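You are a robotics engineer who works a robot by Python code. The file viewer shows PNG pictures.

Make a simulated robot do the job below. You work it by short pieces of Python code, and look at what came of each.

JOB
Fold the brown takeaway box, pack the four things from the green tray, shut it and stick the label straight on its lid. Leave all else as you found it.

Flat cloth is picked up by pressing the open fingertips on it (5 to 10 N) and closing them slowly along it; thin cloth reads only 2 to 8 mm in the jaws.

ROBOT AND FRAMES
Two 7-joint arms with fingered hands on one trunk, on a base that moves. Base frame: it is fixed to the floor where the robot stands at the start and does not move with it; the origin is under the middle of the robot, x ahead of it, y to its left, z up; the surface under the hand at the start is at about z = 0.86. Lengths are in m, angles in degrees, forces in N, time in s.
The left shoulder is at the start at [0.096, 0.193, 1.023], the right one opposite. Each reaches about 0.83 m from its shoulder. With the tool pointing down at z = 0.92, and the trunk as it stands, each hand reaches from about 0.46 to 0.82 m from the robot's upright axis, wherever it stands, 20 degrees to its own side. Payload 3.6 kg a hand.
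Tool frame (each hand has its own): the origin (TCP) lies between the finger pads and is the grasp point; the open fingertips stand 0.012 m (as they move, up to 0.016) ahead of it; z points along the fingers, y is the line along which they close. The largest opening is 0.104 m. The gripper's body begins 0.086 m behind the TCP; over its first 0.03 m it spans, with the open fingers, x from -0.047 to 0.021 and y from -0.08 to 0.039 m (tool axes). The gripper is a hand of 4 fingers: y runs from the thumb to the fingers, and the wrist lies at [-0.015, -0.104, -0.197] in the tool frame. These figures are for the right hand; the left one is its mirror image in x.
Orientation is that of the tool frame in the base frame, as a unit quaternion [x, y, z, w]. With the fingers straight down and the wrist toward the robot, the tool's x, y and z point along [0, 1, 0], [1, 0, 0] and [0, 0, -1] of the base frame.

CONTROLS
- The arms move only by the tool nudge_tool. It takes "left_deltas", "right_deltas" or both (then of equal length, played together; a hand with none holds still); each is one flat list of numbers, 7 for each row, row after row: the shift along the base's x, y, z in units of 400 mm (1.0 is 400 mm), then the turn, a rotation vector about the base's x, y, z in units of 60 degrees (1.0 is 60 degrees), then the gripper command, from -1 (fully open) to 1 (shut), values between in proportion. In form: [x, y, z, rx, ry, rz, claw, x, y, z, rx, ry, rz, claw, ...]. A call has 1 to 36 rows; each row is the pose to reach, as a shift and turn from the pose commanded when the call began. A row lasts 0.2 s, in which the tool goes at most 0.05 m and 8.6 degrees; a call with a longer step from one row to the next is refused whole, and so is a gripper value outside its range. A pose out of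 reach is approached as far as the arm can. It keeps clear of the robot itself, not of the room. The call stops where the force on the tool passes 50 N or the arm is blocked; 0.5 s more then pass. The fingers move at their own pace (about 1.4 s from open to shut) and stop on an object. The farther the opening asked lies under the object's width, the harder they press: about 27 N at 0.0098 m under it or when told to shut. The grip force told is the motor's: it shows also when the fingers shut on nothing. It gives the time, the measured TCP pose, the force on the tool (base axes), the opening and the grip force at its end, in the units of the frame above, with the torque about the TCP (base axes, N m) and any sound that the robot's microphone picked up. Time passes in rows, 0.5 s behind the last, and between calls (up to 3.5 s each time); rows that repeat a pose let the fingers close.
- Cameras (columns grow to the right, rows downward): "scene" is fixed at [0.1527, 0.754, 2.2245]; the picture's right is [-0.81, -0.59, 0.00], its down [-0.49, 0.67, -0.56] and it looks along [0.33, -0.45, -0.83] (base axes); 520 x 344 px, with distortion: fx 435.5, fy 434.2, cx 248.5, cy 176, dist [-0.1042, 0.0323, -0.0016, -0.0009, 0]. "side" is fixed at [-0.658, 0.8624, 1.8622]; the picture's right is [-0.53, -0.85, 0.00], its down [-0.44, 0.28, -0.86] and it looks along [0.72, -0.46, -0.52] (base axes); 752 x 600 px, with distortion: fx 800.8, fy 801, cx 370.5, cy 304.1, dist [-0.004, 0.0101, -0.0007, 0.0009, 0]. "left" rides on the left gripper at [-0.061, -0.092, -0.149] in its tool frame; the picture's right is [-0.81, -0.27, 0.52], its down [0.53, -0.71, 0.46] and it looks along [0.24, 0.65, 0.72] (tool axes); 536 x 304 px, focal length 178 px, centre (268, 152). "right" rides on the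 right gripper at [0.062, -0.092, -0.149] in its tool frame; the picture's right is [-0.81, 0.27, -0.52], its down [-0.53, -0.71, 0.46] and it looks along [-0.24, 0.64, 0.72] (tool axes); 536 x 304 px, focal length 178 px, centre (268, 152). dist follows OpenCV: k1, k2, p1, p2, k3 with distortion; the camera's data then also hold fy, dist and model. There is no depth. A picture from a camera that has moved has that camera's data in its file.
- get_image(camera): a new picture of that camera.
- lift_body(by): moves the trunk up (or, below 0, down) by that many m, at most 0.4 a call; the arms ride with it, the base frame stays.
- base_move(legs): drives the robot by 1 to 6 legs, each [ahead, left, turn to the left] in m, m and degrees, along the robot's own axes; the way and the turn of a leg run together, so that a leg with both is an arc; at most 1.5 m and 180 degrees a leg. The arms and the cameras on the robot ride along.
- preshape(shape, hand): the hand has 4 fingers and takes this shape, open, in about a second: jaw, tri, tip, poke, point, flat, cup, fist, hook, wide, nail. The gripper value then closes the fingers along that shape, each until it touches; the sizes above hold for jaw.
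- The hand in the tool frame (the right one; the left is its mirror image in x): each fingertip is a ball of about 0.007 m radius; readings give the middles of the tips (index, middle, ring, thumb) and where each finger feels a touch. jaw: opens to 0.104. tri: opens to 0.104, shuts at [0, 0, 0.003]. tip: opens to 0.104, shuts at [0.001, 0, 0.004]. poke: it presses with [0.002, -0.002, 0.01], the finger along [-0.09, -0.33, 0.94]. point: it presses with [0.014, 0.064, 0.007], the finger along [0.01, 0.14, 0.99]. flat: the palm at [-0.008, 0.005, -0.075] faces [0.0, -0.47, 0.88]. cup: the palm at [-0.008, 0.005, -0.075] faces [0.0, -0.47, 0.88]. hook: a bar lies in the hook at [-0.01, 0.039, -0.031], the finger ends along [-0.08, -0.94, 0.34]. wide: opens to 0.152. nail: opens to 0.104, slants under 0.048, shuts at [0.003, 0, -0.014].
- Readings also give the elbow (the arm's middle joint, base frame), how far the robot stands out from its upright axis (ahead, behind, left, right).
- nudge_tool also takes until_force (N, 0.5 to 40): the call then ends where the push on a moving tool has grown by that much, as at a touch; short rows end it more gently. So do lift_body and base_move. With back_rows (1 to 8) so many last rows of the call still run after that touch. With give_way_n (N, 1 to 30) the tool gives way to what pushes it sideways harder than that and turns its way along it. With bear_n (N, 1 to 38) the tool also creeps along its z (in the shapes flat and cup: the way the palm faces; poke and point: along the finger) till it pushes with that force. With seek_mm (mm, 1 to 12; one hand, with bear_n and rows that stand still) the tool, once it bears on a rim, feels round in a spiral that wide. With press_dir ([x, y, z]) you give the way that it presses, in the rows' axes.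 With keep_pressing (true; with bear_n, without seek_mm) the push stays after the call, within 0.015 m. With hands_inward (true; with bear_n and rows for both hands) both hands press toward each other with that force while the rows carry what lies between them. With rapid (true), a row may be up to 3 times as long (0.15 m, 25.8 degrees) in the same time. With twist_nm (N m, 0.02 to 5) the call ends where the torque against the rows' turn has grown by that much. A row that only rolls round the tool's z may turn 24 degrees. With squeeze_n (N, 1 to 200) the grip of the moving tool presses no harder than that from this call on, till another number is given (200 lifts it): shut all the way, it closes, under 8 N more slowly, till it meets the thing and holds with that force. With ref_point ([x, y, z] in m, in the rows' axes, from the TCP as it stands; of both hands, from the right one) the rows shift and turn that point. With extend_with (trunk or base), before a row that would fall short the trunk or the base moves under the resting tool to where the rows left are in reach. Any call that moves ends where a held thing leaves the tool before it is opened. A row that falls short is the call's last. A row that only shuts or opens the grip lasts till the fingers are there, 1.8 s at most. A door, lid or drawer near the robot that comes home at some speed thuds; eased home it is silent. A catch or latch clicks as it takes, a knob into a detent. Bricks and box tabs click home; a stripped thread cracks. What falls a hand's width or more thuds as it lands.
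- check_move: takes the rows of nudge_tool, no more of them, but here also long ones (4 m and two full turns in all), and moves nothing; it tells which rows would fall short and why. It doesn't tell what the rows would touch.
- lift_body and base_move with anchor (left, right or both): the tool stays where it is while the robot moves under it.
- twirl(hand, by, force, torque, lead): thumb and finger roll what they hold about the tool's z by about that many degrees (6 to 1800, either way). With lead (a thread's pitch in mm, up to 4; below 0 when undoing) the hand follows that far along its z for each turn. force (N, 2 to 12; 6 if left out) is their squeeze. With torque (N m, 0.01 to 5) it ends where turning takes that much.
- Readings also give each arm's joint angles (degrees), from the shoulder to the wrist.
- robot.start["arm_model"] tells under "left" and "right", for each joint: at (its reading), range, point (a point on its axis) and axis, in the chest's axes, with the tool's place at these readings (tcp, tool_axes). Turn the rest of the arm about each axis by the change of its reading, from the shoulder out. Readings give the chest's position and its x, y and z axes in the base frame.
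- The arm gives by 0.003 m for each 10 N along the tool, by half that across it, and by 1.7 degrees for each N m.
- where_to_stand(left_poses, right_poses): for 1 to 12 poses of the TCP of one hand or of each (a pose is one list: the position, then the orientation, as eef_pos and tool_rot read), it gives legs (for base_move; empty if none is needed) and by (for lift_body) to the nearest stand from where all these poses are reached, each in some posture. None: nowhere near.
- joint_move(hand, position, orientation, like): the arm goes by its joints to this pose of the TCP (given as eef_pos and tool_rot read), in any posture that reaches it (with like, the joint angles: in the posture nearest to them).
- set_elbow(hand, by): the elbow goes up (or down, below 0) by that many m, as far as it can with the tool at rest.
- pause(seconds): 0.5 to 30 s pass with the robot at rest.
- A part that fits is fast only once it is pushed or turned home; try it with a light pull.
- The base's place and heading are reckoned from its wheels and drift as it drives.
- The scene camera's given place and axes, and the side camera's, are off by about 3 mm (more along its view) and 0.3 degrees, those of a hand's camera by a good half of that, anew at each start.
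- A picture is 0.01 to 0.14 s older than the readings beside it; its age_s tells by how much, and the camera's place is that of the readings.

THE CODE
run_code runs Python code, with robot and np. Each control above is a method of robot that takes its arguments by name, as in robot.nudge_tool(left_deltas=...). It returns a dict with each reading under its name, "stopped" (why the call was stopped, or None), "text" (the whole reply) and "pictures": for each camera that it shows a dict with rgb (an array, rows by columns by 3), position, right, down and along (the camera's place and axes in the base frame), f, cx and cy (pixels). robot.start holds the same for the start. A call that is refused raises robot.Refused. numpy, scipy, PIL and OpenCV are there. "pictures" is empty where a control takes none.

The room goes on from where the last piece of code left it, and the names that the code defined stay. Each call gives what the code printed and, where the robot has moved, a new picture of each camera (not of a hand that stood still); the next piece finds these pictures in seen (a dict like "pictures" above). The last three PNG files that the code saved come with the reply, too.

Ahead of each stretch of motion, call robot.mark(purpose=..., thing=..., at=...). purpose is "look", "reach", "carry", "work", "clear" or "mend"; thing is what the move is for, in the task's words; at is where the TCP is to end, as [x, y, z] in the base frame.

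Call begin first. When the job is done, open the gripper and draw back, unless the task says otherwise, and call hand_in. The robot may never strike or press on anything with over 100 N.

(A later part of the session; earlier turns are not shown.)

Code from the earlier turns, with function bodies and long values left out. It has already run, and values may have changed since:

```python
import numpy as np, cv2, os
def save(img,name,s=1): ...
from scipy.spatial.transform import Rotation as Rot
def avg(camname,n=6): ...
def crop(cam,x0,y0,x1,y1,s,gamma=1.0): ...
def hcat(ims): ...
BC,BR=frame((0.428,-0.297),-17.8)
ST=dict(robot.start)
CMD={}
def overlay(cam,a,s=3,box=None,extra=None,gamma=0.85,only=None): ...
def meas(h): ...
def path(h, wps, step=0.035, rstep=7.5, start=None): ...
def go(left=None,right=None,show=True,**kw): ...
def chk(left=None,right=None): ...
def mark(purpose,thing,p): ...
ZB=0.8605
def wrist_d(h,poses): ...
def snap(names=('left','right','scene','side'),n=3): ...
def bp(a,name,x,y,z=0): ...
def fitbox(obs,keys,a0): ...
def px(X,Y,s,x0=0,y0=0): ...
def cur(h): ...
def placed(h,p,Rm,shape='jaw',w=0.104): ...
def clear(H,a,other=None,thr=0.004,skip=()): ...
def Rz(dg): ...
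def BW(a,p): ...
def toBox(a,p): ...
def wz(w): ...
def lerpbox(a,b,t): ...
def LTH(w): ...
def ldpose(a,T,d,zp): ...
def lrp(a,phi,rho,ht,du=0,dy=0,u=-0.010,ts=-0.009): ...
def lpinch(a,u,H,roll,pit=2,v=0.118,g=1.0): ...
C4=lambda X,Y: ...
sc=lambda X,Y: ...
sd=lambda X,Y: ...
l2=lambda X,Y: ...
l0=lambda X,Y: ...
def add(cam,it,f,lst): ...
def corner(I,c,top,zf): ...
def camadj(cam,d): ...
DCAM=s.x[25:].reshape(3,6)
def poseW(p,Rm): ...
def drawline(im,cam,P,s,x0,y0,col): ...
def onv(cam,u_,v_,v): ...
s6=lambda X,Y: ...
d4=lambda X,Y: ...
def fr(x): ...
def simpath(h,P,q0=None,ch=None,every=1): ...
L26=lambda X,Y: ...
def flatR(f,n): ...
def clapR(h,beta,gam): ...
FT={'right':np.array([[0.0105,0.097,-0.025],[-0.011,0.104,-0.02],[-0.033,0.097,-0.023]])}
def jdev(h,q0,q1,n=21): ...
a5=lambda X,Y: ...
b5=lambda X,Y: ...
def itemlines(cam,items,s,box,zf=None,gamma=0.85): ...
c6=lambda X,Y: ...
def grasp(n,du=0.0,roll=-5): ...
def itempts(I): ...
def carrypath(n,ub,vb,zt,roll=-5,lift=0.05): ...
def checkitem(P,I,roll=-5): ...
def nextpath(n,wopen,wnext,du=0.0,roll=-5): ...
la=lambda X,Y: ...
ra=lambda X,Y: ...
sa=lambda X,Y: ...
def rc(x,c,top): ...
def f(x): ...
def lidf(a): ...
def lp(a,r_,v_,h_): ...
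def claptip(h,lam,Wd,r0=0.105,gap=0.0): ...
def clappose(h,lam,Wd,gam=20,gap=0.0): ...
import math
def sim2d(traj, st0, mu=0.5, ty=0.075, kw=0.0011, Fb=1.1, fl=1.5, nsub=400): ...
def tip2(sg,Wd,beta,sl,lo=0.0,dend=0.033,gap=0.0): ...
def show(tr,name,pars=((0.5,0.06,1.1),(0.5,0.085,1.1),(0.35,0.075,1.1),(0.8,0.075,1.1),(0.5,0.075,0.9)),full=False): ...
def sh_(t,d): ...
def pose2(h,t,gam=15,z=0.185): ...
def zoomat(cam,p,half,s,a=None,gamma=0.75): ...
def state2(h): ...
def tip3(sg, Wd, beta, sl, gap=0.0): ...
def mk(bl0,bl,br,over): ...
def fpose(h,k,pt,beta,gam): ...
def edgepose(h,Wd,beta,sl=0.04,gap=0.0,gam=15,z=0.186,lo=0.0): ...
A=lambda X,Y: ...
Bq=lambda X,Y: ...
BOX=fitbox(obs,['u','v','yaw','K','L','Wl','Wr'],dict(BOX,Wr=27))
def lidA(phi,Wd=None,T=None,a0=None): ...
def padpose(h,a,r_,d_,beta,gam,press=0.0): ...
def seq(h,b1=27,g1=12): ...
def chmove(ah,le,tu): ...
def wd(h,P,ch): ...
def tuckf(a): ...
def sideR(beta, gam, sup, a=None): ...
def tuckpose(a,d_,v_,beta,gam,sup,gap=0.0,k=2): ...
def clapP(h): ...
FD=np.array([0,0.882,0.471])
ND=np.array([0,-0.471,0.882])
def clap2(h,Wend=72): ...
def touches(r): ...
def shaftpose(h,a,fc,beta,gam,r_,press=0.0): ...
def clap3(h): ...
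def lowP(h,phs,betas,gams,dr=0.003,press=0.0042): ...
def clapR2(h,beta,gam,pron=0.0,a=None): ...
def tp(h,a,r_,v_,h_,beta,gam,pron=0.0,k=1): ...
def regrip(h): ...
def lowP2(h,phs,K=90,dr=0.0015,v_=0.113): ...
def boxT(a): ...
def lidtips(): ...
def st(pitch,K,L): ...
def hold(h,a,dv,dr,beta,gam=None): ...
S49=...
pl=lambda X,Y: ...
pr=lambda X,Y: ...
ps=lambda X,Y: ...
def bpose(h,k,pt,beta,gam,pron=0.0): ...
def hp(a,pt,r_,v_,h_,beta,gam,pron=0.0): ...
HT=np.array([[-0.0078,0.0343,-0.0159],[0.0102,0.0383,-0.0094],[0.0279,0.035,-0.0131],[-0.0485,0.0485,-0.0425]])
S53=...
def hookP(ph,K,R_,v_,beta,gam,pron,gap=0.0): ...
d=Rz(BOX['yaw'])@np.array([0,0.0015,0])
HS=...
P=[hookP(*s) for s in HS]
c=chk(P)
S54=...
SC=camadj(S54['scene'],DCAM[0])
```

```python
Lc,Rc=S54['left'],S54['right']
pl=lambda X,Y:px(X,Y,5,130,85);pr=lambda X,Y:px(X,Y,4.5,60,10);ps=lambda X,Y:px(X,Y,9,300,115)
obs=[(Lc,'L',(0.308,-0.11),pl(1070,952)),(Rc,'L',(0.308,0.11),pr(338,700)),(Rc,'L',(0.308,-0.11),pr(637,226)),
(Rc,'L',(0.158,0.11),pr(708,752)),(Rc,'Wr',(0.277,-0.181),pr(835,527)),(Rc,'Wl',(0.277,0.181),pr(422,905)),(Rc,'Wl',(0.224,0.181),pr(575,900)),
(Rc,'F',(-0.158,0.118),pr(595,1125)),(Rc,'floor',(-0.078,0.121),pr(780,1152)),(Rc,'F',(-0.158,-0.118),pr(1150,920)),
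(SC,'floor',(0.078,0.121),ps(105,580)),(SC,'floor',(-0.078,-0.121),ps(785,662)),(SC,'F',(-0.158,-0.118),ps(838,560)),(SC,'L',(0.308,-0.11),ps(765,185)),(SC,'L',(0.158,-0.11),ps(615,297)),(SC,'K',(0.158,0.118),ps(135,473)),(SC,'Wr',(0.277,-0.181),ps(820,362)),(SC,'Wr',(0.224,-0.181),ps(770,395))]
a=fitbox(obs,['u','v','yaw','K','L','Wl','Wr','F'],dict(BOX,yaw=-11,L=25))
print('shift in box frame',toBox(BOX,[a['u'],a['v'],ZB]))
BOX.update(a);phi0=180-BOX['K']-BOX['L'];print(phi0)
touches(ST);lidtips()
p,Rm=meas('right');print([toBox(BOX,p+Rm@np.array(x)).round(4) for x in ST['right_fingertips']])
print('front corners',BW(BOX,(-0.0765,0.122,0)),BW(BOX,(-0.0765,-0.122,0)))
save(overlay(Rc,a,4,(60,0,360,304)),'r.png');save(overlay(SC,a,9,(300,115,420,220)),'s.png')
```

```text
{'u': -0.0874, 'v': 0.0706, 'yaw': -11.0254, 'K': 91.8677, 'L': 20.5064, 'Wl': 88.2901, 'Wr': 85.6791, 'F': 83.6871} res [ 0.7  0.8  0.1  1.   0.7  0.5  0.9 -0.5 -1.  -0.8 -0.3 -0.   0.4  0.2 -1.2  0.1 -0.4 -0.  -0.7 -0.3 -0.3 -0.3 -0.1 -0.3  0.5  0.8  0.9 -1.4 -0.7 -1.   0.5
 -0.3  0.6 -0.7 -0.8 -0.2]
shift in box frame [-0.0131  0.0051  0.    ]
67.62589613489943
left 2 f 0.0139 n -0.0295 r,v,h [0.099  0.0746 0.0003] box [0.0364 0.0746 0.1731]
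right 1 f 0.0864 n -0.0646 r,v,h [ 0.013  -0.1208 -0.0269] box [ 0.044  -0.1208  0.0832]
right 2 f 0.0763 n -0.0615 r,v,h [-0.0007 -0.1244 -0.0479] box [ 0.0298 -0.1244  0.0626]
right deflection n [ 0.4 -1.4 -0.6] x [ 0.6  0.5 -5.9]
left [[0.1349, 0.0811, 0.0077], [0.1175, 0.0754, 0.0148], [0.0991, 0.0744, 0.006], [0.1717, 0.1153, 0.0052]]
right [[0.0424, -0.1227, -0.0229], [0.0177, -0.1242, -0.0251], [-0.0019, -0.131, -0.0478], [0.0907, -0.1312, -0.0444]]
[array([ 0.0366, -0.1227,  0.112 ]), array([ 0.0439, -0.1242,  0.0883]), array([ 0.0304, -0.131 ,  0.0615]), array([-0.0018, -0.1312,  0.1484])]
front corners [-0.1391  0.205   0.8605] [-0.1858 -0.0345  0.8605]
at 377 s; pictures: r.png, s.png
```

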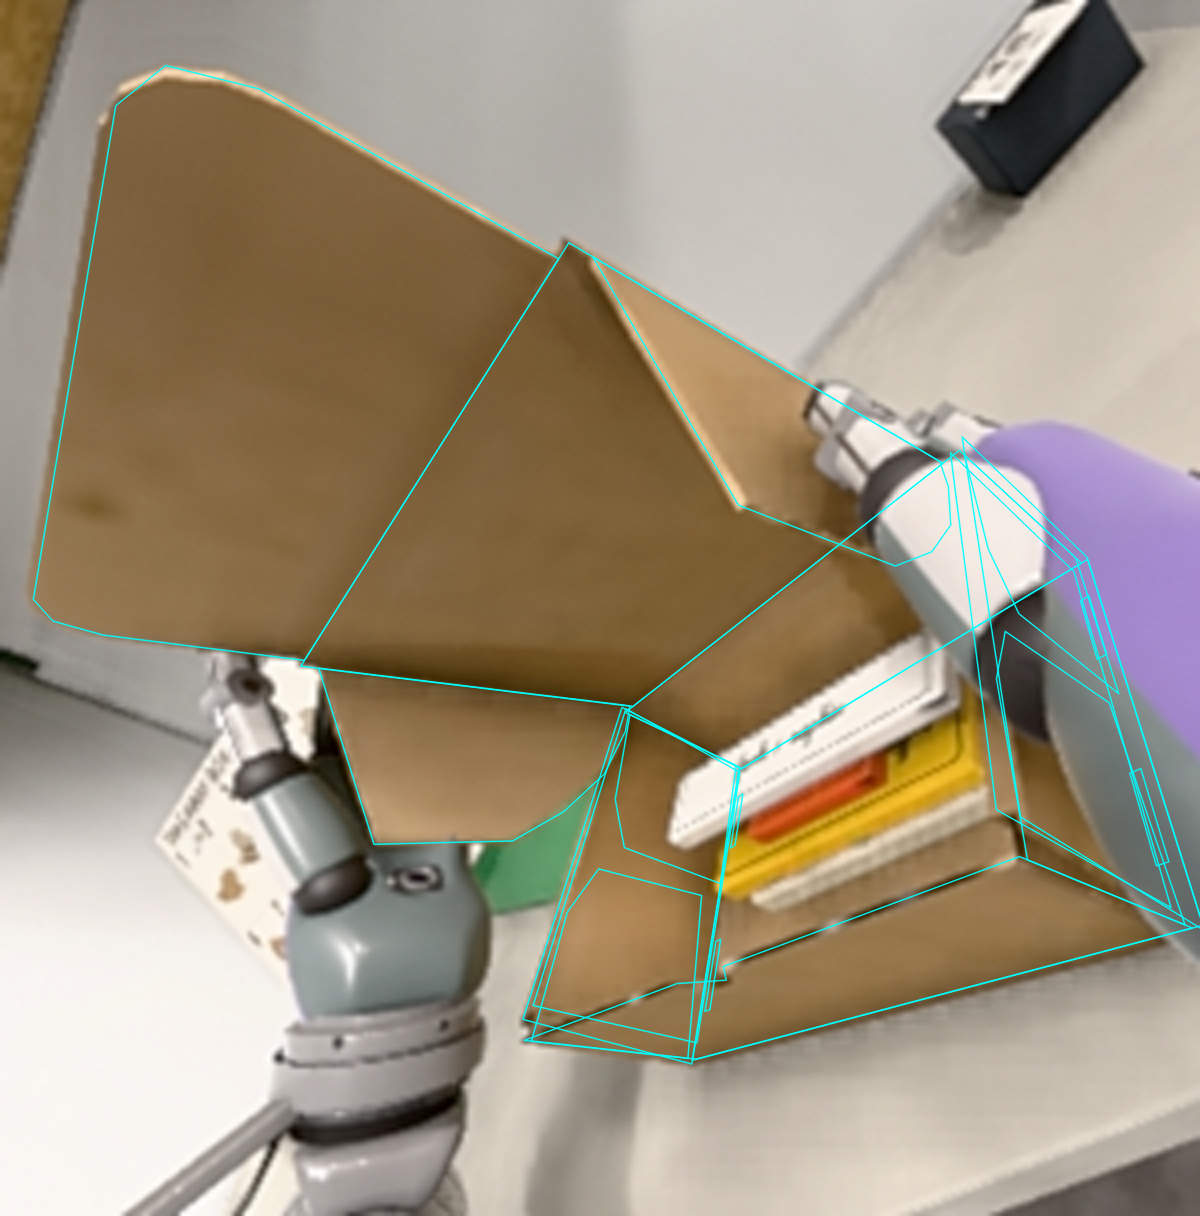

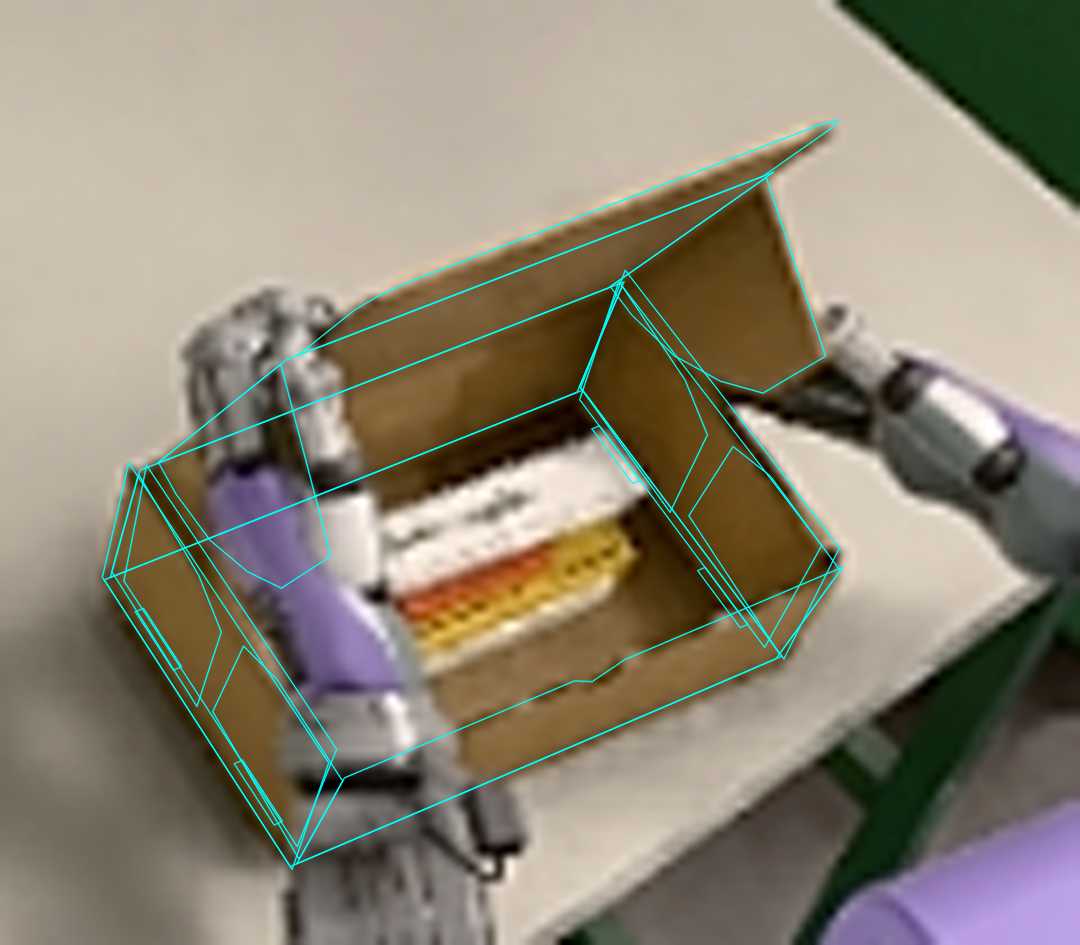

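```python
def angs(h):
    p,Rm=meas(h);s=1 if h=='right' else -1;f=Rz(BOX['yaw']).T@Rm@FD;f/=np.linalg.norm(f)
    be=math.degrees(math.atan2(s*f[1],f[0]));ga=-math.degrees(math.asin(f[2]));R0=clapR(h,be,ga)
    pr_=math.degrees(Rot.from_matrix(Rm@R0.T).as_rotvec()@(Rm@FD))*(1 if h=='left' else -1)
    return round(be,1),round(ga,1),round(pr_,1)
print(angs('left'),angs('right'))
CMD.clear()
PR=path('right',[bpose('right',2,(0.020,-0.132,0.098),19,12,3),bpose('right',2,(0.013,-0.1155,0.096),20,12,1),bpose('right',2,(0.013,-0.1155,0.0875),20,12,1)],step=0.013)
print([toBox(BOX,PR[-1][0]+PR[-1][1]@x).round(4) for x in FT['right']])
K=BOX['K']
HS=[(67,K,0.135,0.082,-11,-21,-10),(66.5,K,0.135,0.082,-13,-21,-10),(63,K,0.134,0.082,-13,-22,-10),(59,K,0.133,0.082,-13,-22,-10),(55,K,0.133,0.083,-11,-21,-10),(51,K,0.134,0.085,-8,-19,-10)]
P=[hookP(*s) for s in HS]
print('left first step',(P[0][0]-cur('left')[0]).round(4))
pl0=(*cur('left'),-1)
PL=[pl0]*(len(PR)-2)+P;PR2=PR+[PR[-1]]*(len(PL)-len(PR));print(len(PL),len(PR2))
c=chk(PL,PR2)
if 'every row' in c['text']:
    mark('mend','lid of the takeaway box',P[-1][0])
    r=go(left=PL,right=PR2);BOX.update(lidA(54,90));touches(r);lidtips()
    for h in ('left','right'): print(h,'F box',(np.array(r[h+'_wrist_force'])@BR@Rz(BOX['yaw'])).round(1))
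    S55=snap()
    save(overlay(S55['right'],BOX,4,(40,0,380,304)),'r.png');save(overlay(camadj(S55['scene'],DCAM[0]),BOX,8,(290,105,430,225)),'s.png')
```

```text
(-7.9, -21.2, -9.8) (16.9, 11.7, 6.0)
[array([ 0.0203, -0.1123,  0.1318]), array([ 0.0259, -0.1101,  0.108 ]), array([ 0.013 , -0.1155,  0.0875])]
left first step [-0.0001  0.0004 -0.0004]
10 10
every row is in reach
left fingertips at the last pose, as now bent (base frame): [[0.408, -0.129, 1.057], [0.416, -0.141, 1.043], [0.414, -0.141, 1.023], [0.412, -0.092, 1.091]]
right fingertips at the last pose, as now bent (base frame): [[0.33, -0.31, 0.991], [0.337, -0.312, 0.967], [0.322, -0.31, 0.94], [0.293, -0.303, 1.028]]
t 379.5 stopped: None
  left B [-0.09    0.1229  1.0494] y [0.88 0.42 0.22] z [ 0.35 -0.89  0.3 ] F_B [1.3 1.3 3.4] w 0.04 gf 0.0 q [2.7, 16.0, -22.5, 97.7, 26.1, 26.3, 75.7]
  right B [-0.1733  0.0117  0.9937] y [ 0.93 -0.33 -0.17] z [ 0.32  0.94 -0.12] F_B [-1.1 -2.2  3.3] w 0.0962 gf 0.0 q [16.0, 52.1, -45.7, 111.6, 8.7, 0.9, 125.7]
  > left_touch: [-, -, [0.0289, 0.0273, -0.0174], -]
  > right_touch: [[0.0121, 0.0954, -0.0183], [-0.0118, 0.105, -0.0137], [-0.0351, 0.0998, -0.0224], -]
  > left joints allow a turn about the tool's z of: [360.0, -220.0]
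  > right joints allow a turn about the tool's z of: [190.0, -350.0]
left 2 f 0.0159 n -0.0282 r,v,h [ 0.1034  0.0772 -0.004 ] box [0.0099 0.0772 0.1628]
right 0 f 0.0755 n -0.0611 r,v,h [ 0.072  -0.1055 -0.0146] box [ 0.0197 -0.1055  0.1311]
right 1 f 0.0862 n -0.0615 r,v,h [ 0.048  -0.1048 -0.0252] box [ 0.0253 -0.1048  0.1055]
right 2 f 0.0775 n -0.0668 r,v,h [ 0.0374 -0.1148 -0.0459] box [ 0.0147 -0.1148  0.0847]
right deflection n [0.6 0.9 0.4] x [ 0.3 -2.2  2.4]
left [[0.1369, 0.0834, 0.0108], [0.1182, 0.0792, 0.013], [0.1025, 0.0776, 0.0012], [0.173, 0.119, 0.018]]
right [[0.0723, -0.1117, -0.0145], [0.0482, -0.1098, -0.0259], [0.0418, -0.1152, -0.0445], [0.1241, -0.1241, -0.0226]]
left F box [1.  1.5 3.4]
right F box [-0.6 -2.4  3.3]
at 380 s; pictures: scene, right, left, side, r.png, s.png
```

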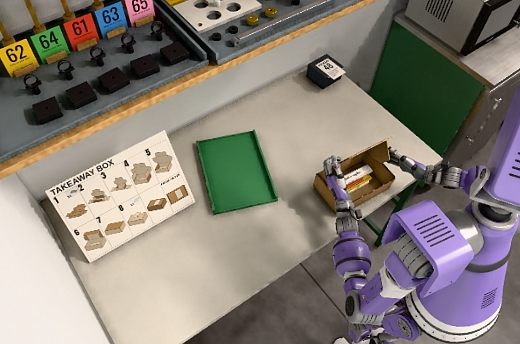

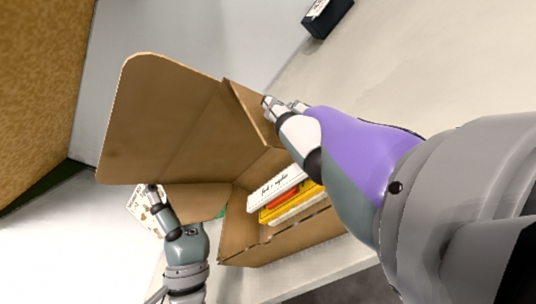

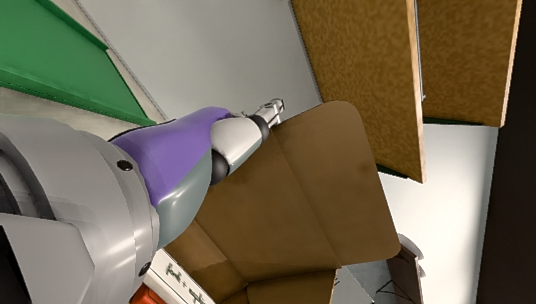

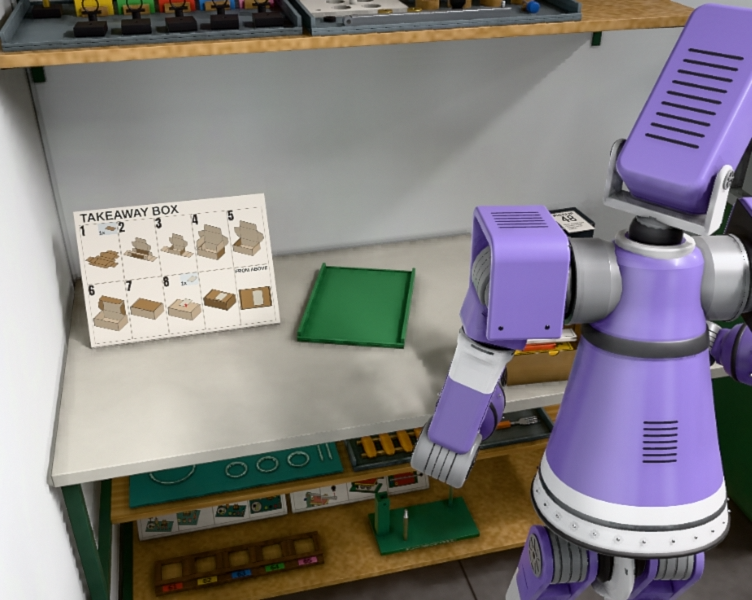

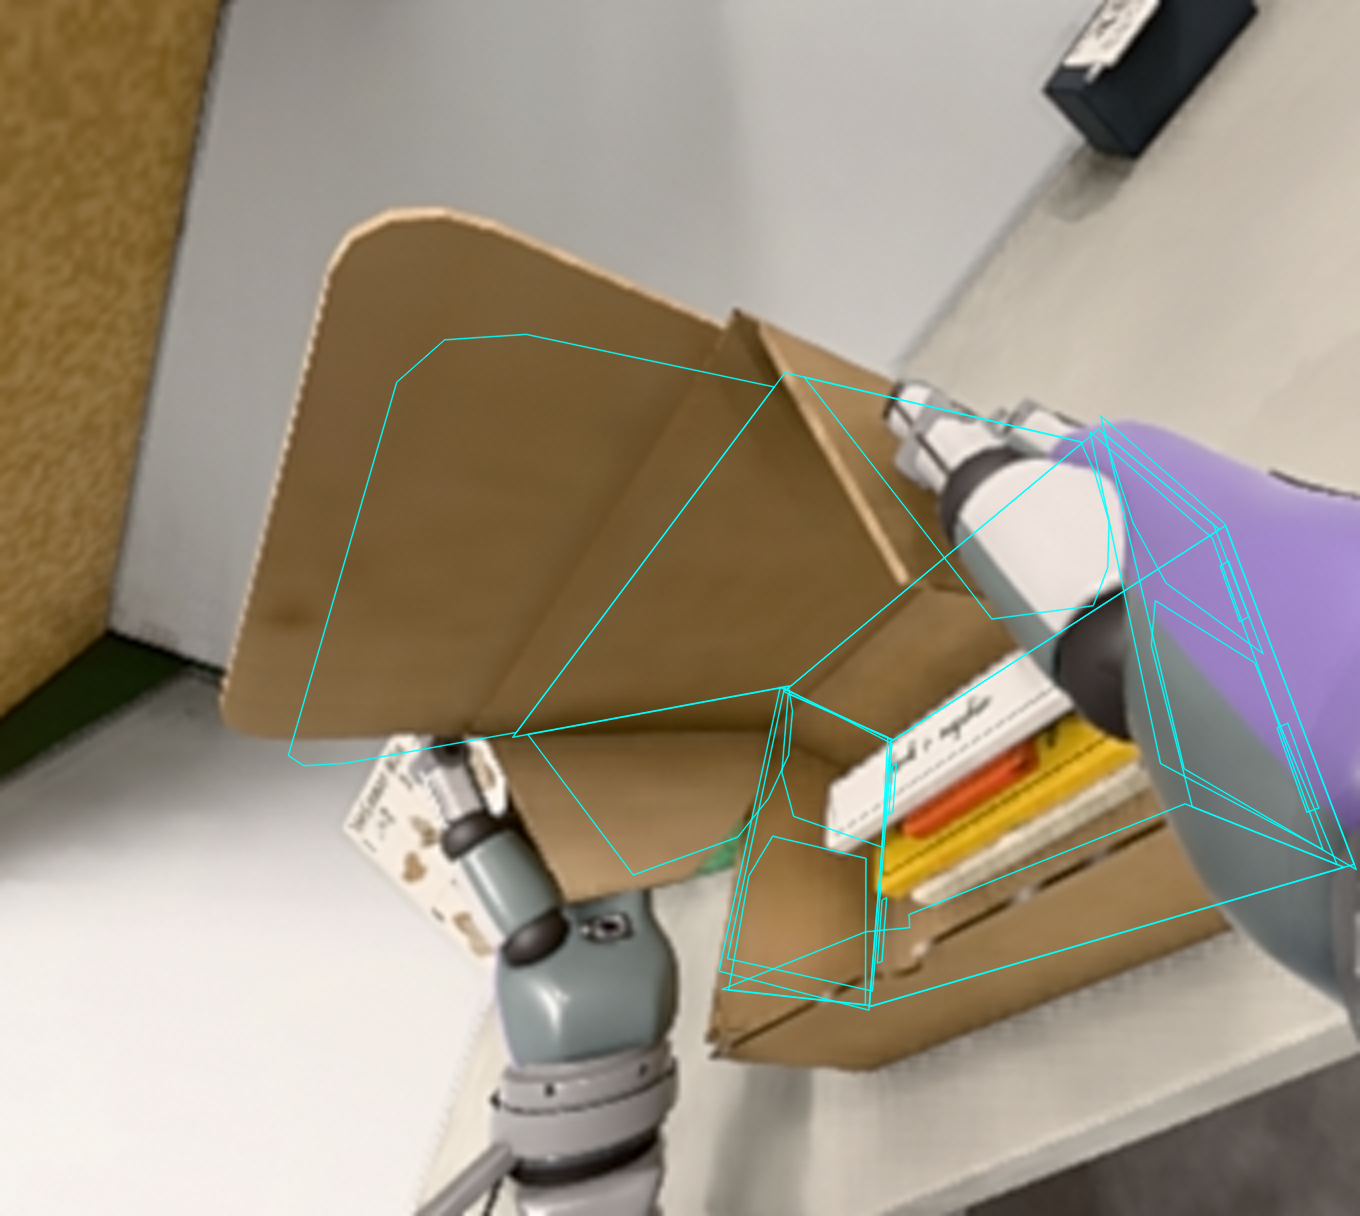

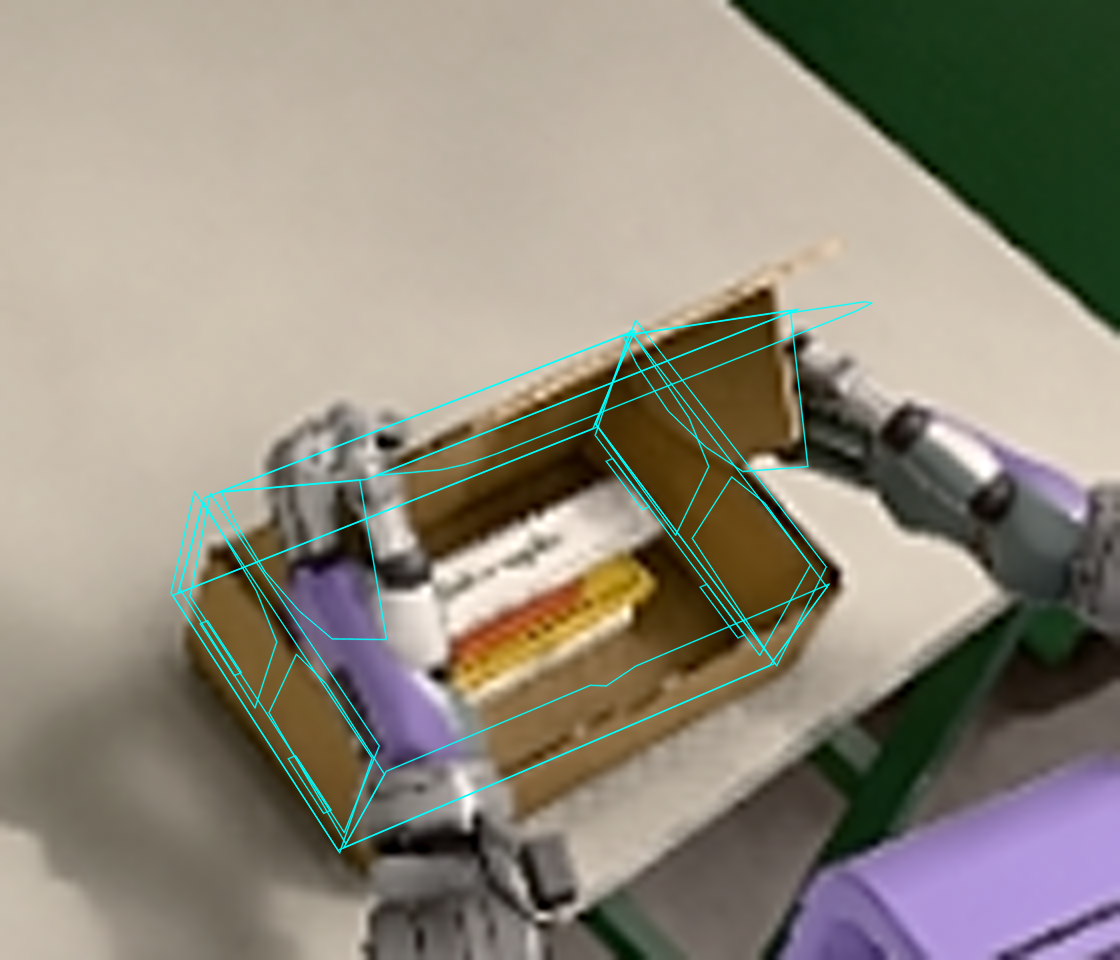

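```python
save(crop(S55['left'],130,85,410,304,5,0.6),'l.png');save(crop(S55['right'],85,40,365,280,5,0.6),'r.png')
SC=camadj(S55['scene'],DCAM[0]);save(crop(SC,300,125,420,225,9,0.6),'s.png')
```

```text
at 380 s; pictures: l.png, r.png, s.png
```

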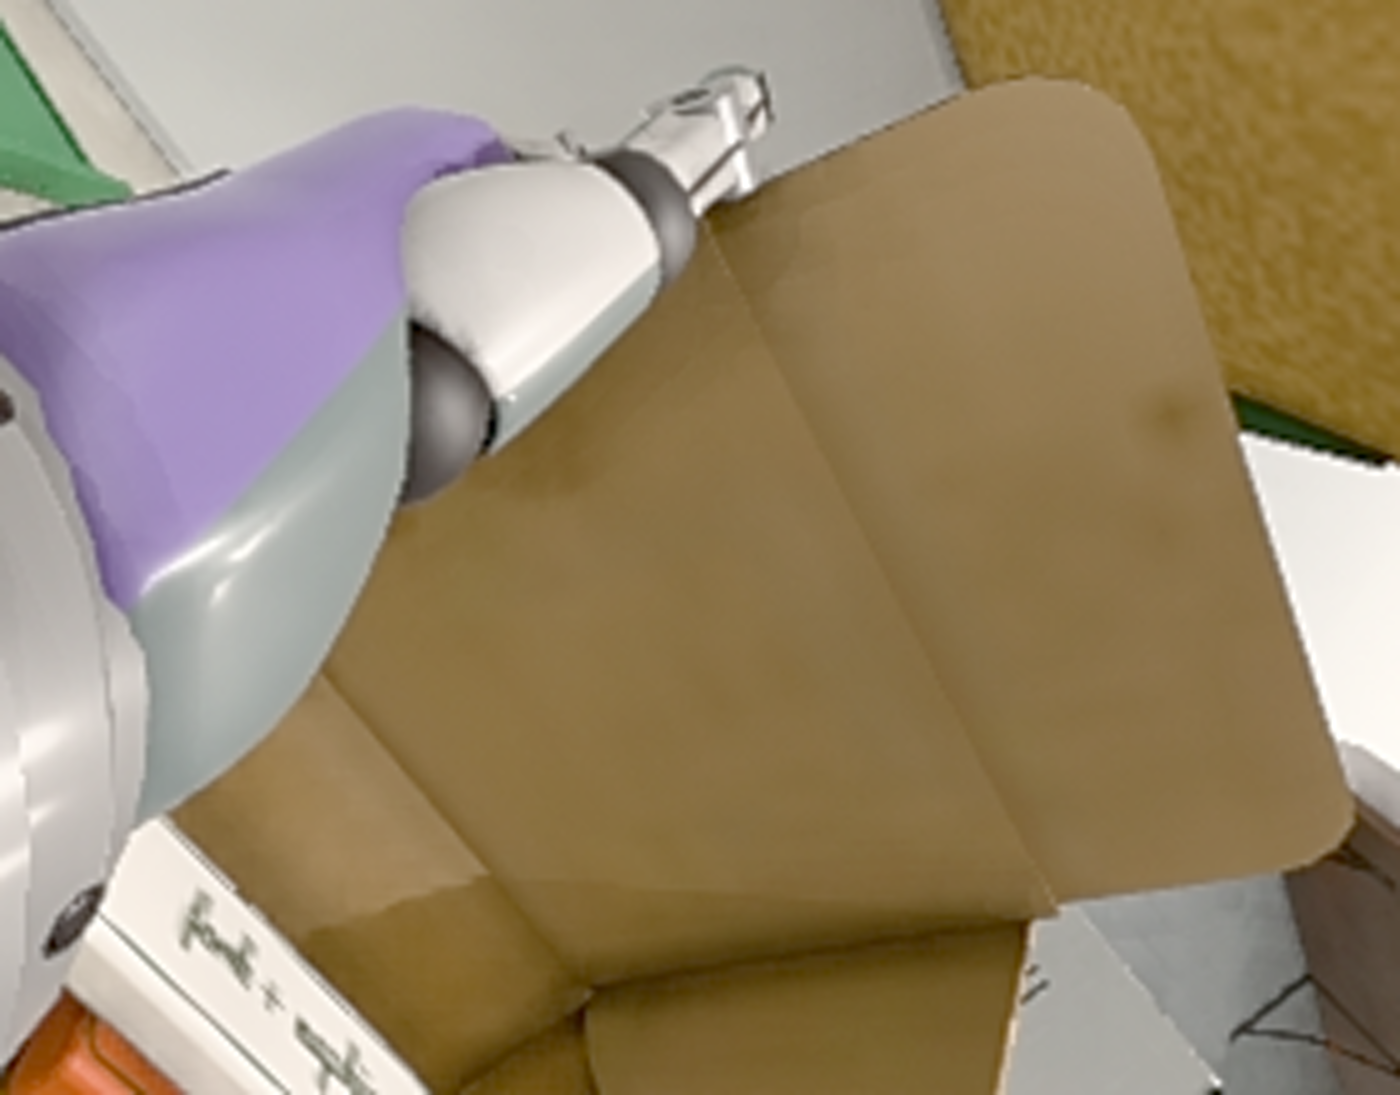

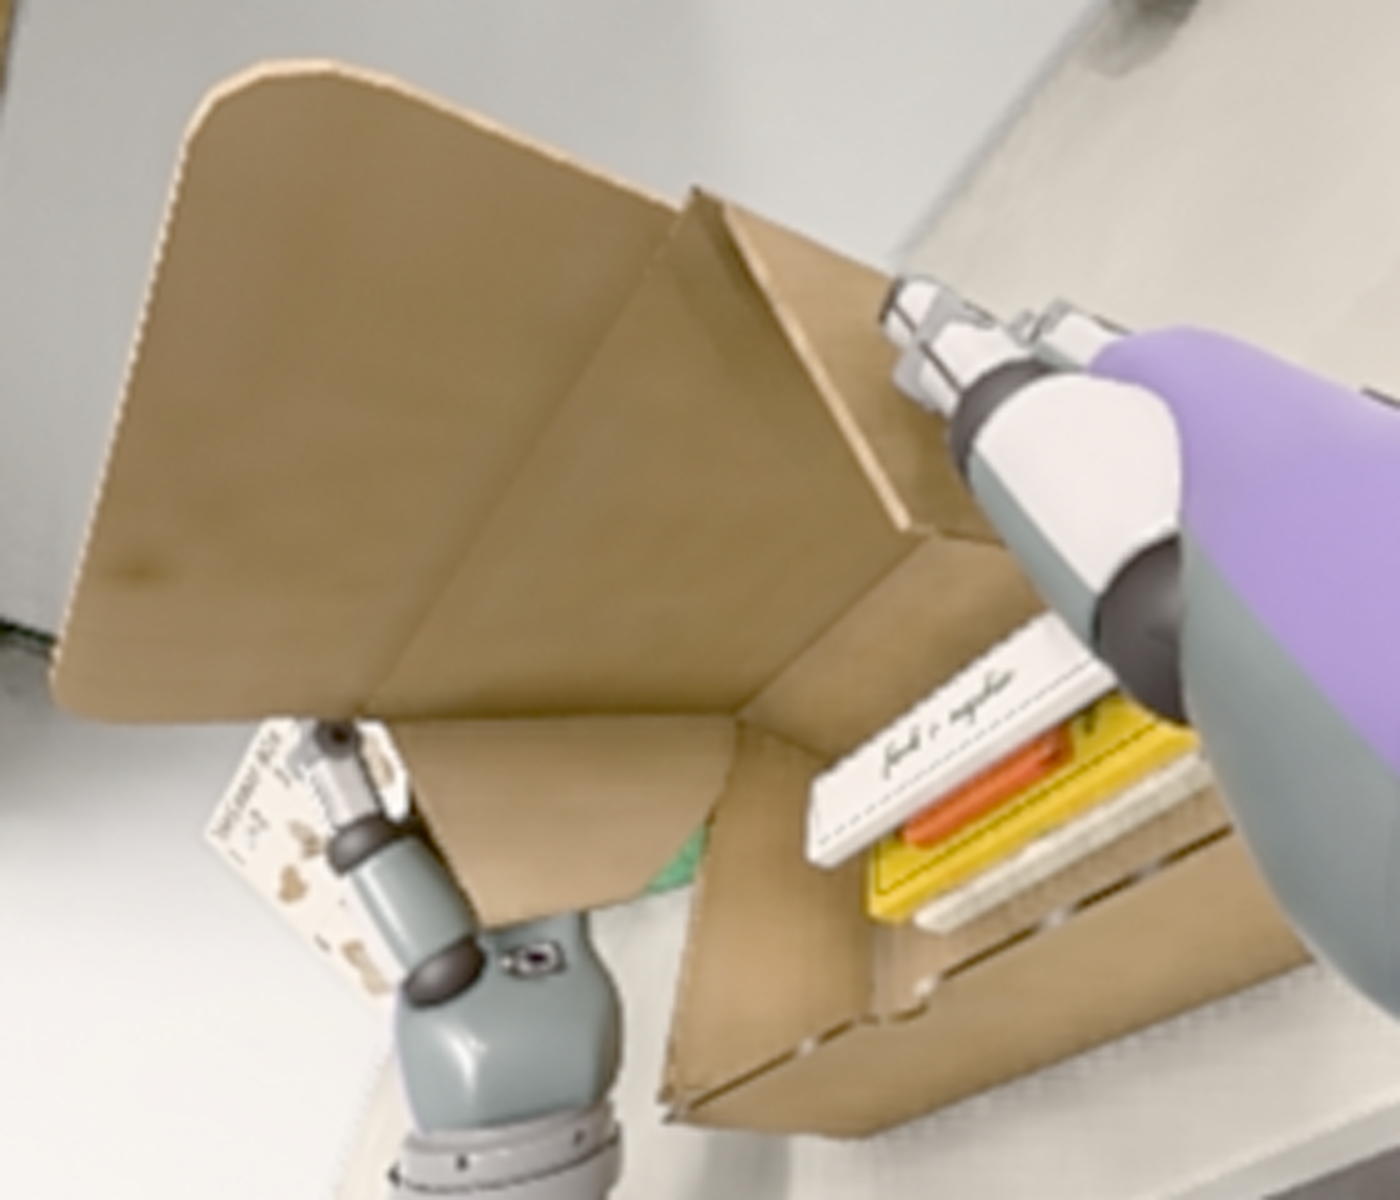

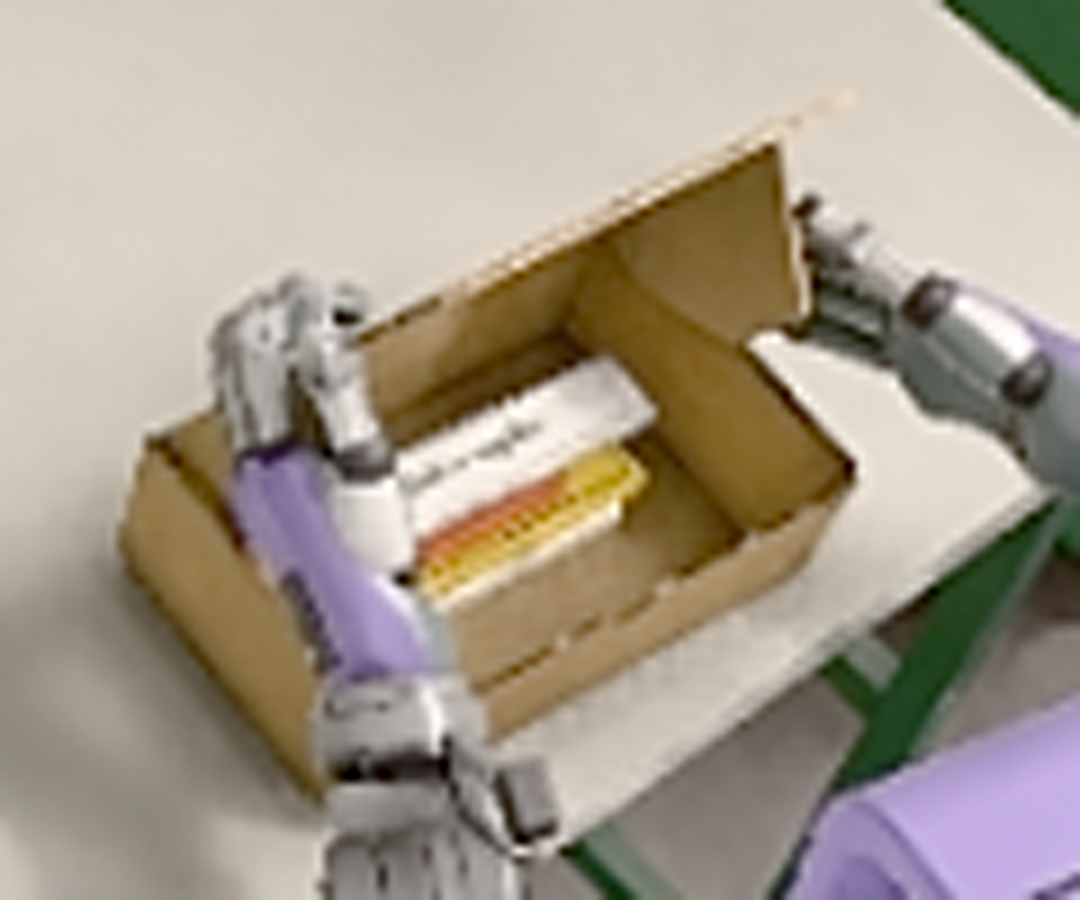

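```python
Lc,Rc=S55['left'],S55['right']
pl=lambda X,Y:px(X,Y,5,130,85);pr=lambda X,Y:px(X,Y,5,85,40);ps=lambda X,Y:px(X,Y,9,300,125)
obs=[(Lc,'L',(0.308,-0.11),pl(1058,912)),(Lc,'L',(0.158,-0.11),pl(588,990)),(Rc,'L',(0.308,0.11),pr(358,716)),(Rc,'L',(0.308,-0.11),pr(695,188)),
(Rc,'L',(0.158,0.11),pr(738,712)),(Rc,'Wr',(0.277,-0.181),pr(905,530)),(Rc,'Wl',(0.277,0.181),pr(483,928)),(Rc,'Wl',(0.224,0.181),pr(640,895)),
(Rc,'F',(-0.158,0.118),pr(672,1120)),(Rc,'floor',(-0.078,0.121),pr(860,1138)),
(SC,'floor',(0.078,0.121),ps(120,545)),(SC,'floor',(-0.078,-0.121),ps(797,575)),(SC,'F',(-0.158,-0.118),ps(858,470)),(SC,'L',(0.308,-0.11),ps(783,135)),(SC,'K',(0.158,0.118),ps(150,438)),(SC,'Wr',(0.277,-0.181),ps(805,320))]
a=fitbox(obs,['u','v','yaw','K','L','Wl','Wr','F'],dict(BOX,yaw=-6,L=27))
print('shift in box frame',toBox(BOX,[a['u'],a['v'],ZB]))
BOX.update(a);phi0=180-BOX['K']-BOX['L'];print(phi0)
touches(ST);lidtips();print(angs('left'),angs('right'))
p,Rm=meas('right');print([toBox(BOX,p+Rm@np.array(x)).round(4) for x in ST['right_fingertips']])
print('front corners',BW(BOX,(-0.0765,0.122,0)),BW(BOX,(-0.0765,-0.122,0)))
R8=avg('right',8)
save(hcat([crop(R8,195,165,260,270,11,0.6),overlay(R8,a,11,(195,165,260,270),gamma=0.6)]),'r.png');save(overlay(SC,a,9,(300,125,420,225)),'s.png')
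```

```text
{'u': -0.1028, 'v': 0.0755, 'yaw': -5.8486, 'K': 92.8394, 'L': 22.95, 'Wl': 86.8555, 'Wr': 97.9273, 'F': 84.4743} res [-0.4 -0.3 -1.7  0.9  1.6  0.8  1.6  1.5  1.3  0.6 -0.6 -0.4  0.4 -0.8 -0.6  0.6 -0.6 -0.4  0.8  0.4 -0.3 -0.2  0.3 -0.1  0.1  1.1  0.6 -1.7  0.9  0.2  0.7
 -1. ]
shift in box frame [-0.0161  0.0018  0.    ]
64.21061531872046
left 2 f 0.0159 n -0.0282 r,v,h [ 0.0906  0.0727 -0.0005] box [0.0326 0.0727 0.1628]
right 0 f 0.0755 n -0.0611 r,v,h [ 0.065  -0.1101 -0.0202] box [ 0.026  -0.1101  0.1311]
right 1 f 0.0862 n -0.0615 r,v,h [ 0.0395 -0.1099 -0.0263] box [ 0.0315 -0.1099  0.1055]
right 2 f 0.0775 n -0.0668 r,v,h [ 0.0257 -0.1189 -0.0457] box [ 0.0202 -0.1189  0.0847]
right deflection n [0.6 0.9 0.4] x [ 0.3 -2.2  2.4]
left [[0.1259, 0.0796, 0.0087], [0.1081, 0.0742, 0.0137], [0.0906, 0.0727, 0.0048], [0.1613, 0.1164, 0.0123]]
right [[0.0656, -0.1163, -0.0208], [0.0398, -0.1148, -0.0275], [0.0303, -0.1192, -0.0451], [0.1155, -0.1253, -0.0388]]
(-3.1, -19.2, -9.7) (14.6, 12.0, 1.7)
[array([ 0.0252, -0.1163,  0.1314]), array([ 0.0304, -0.1148,  0.1052]), array([ 0.0187, -0.1192,  0.0891]), array([-0.0127, -0.1253,  0.1685])]
front corners [-0.1665  0.2047  0.8605] [-0.1914 -0.038   0.8605]
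at 380 s; pictures: r.png, s.png
```

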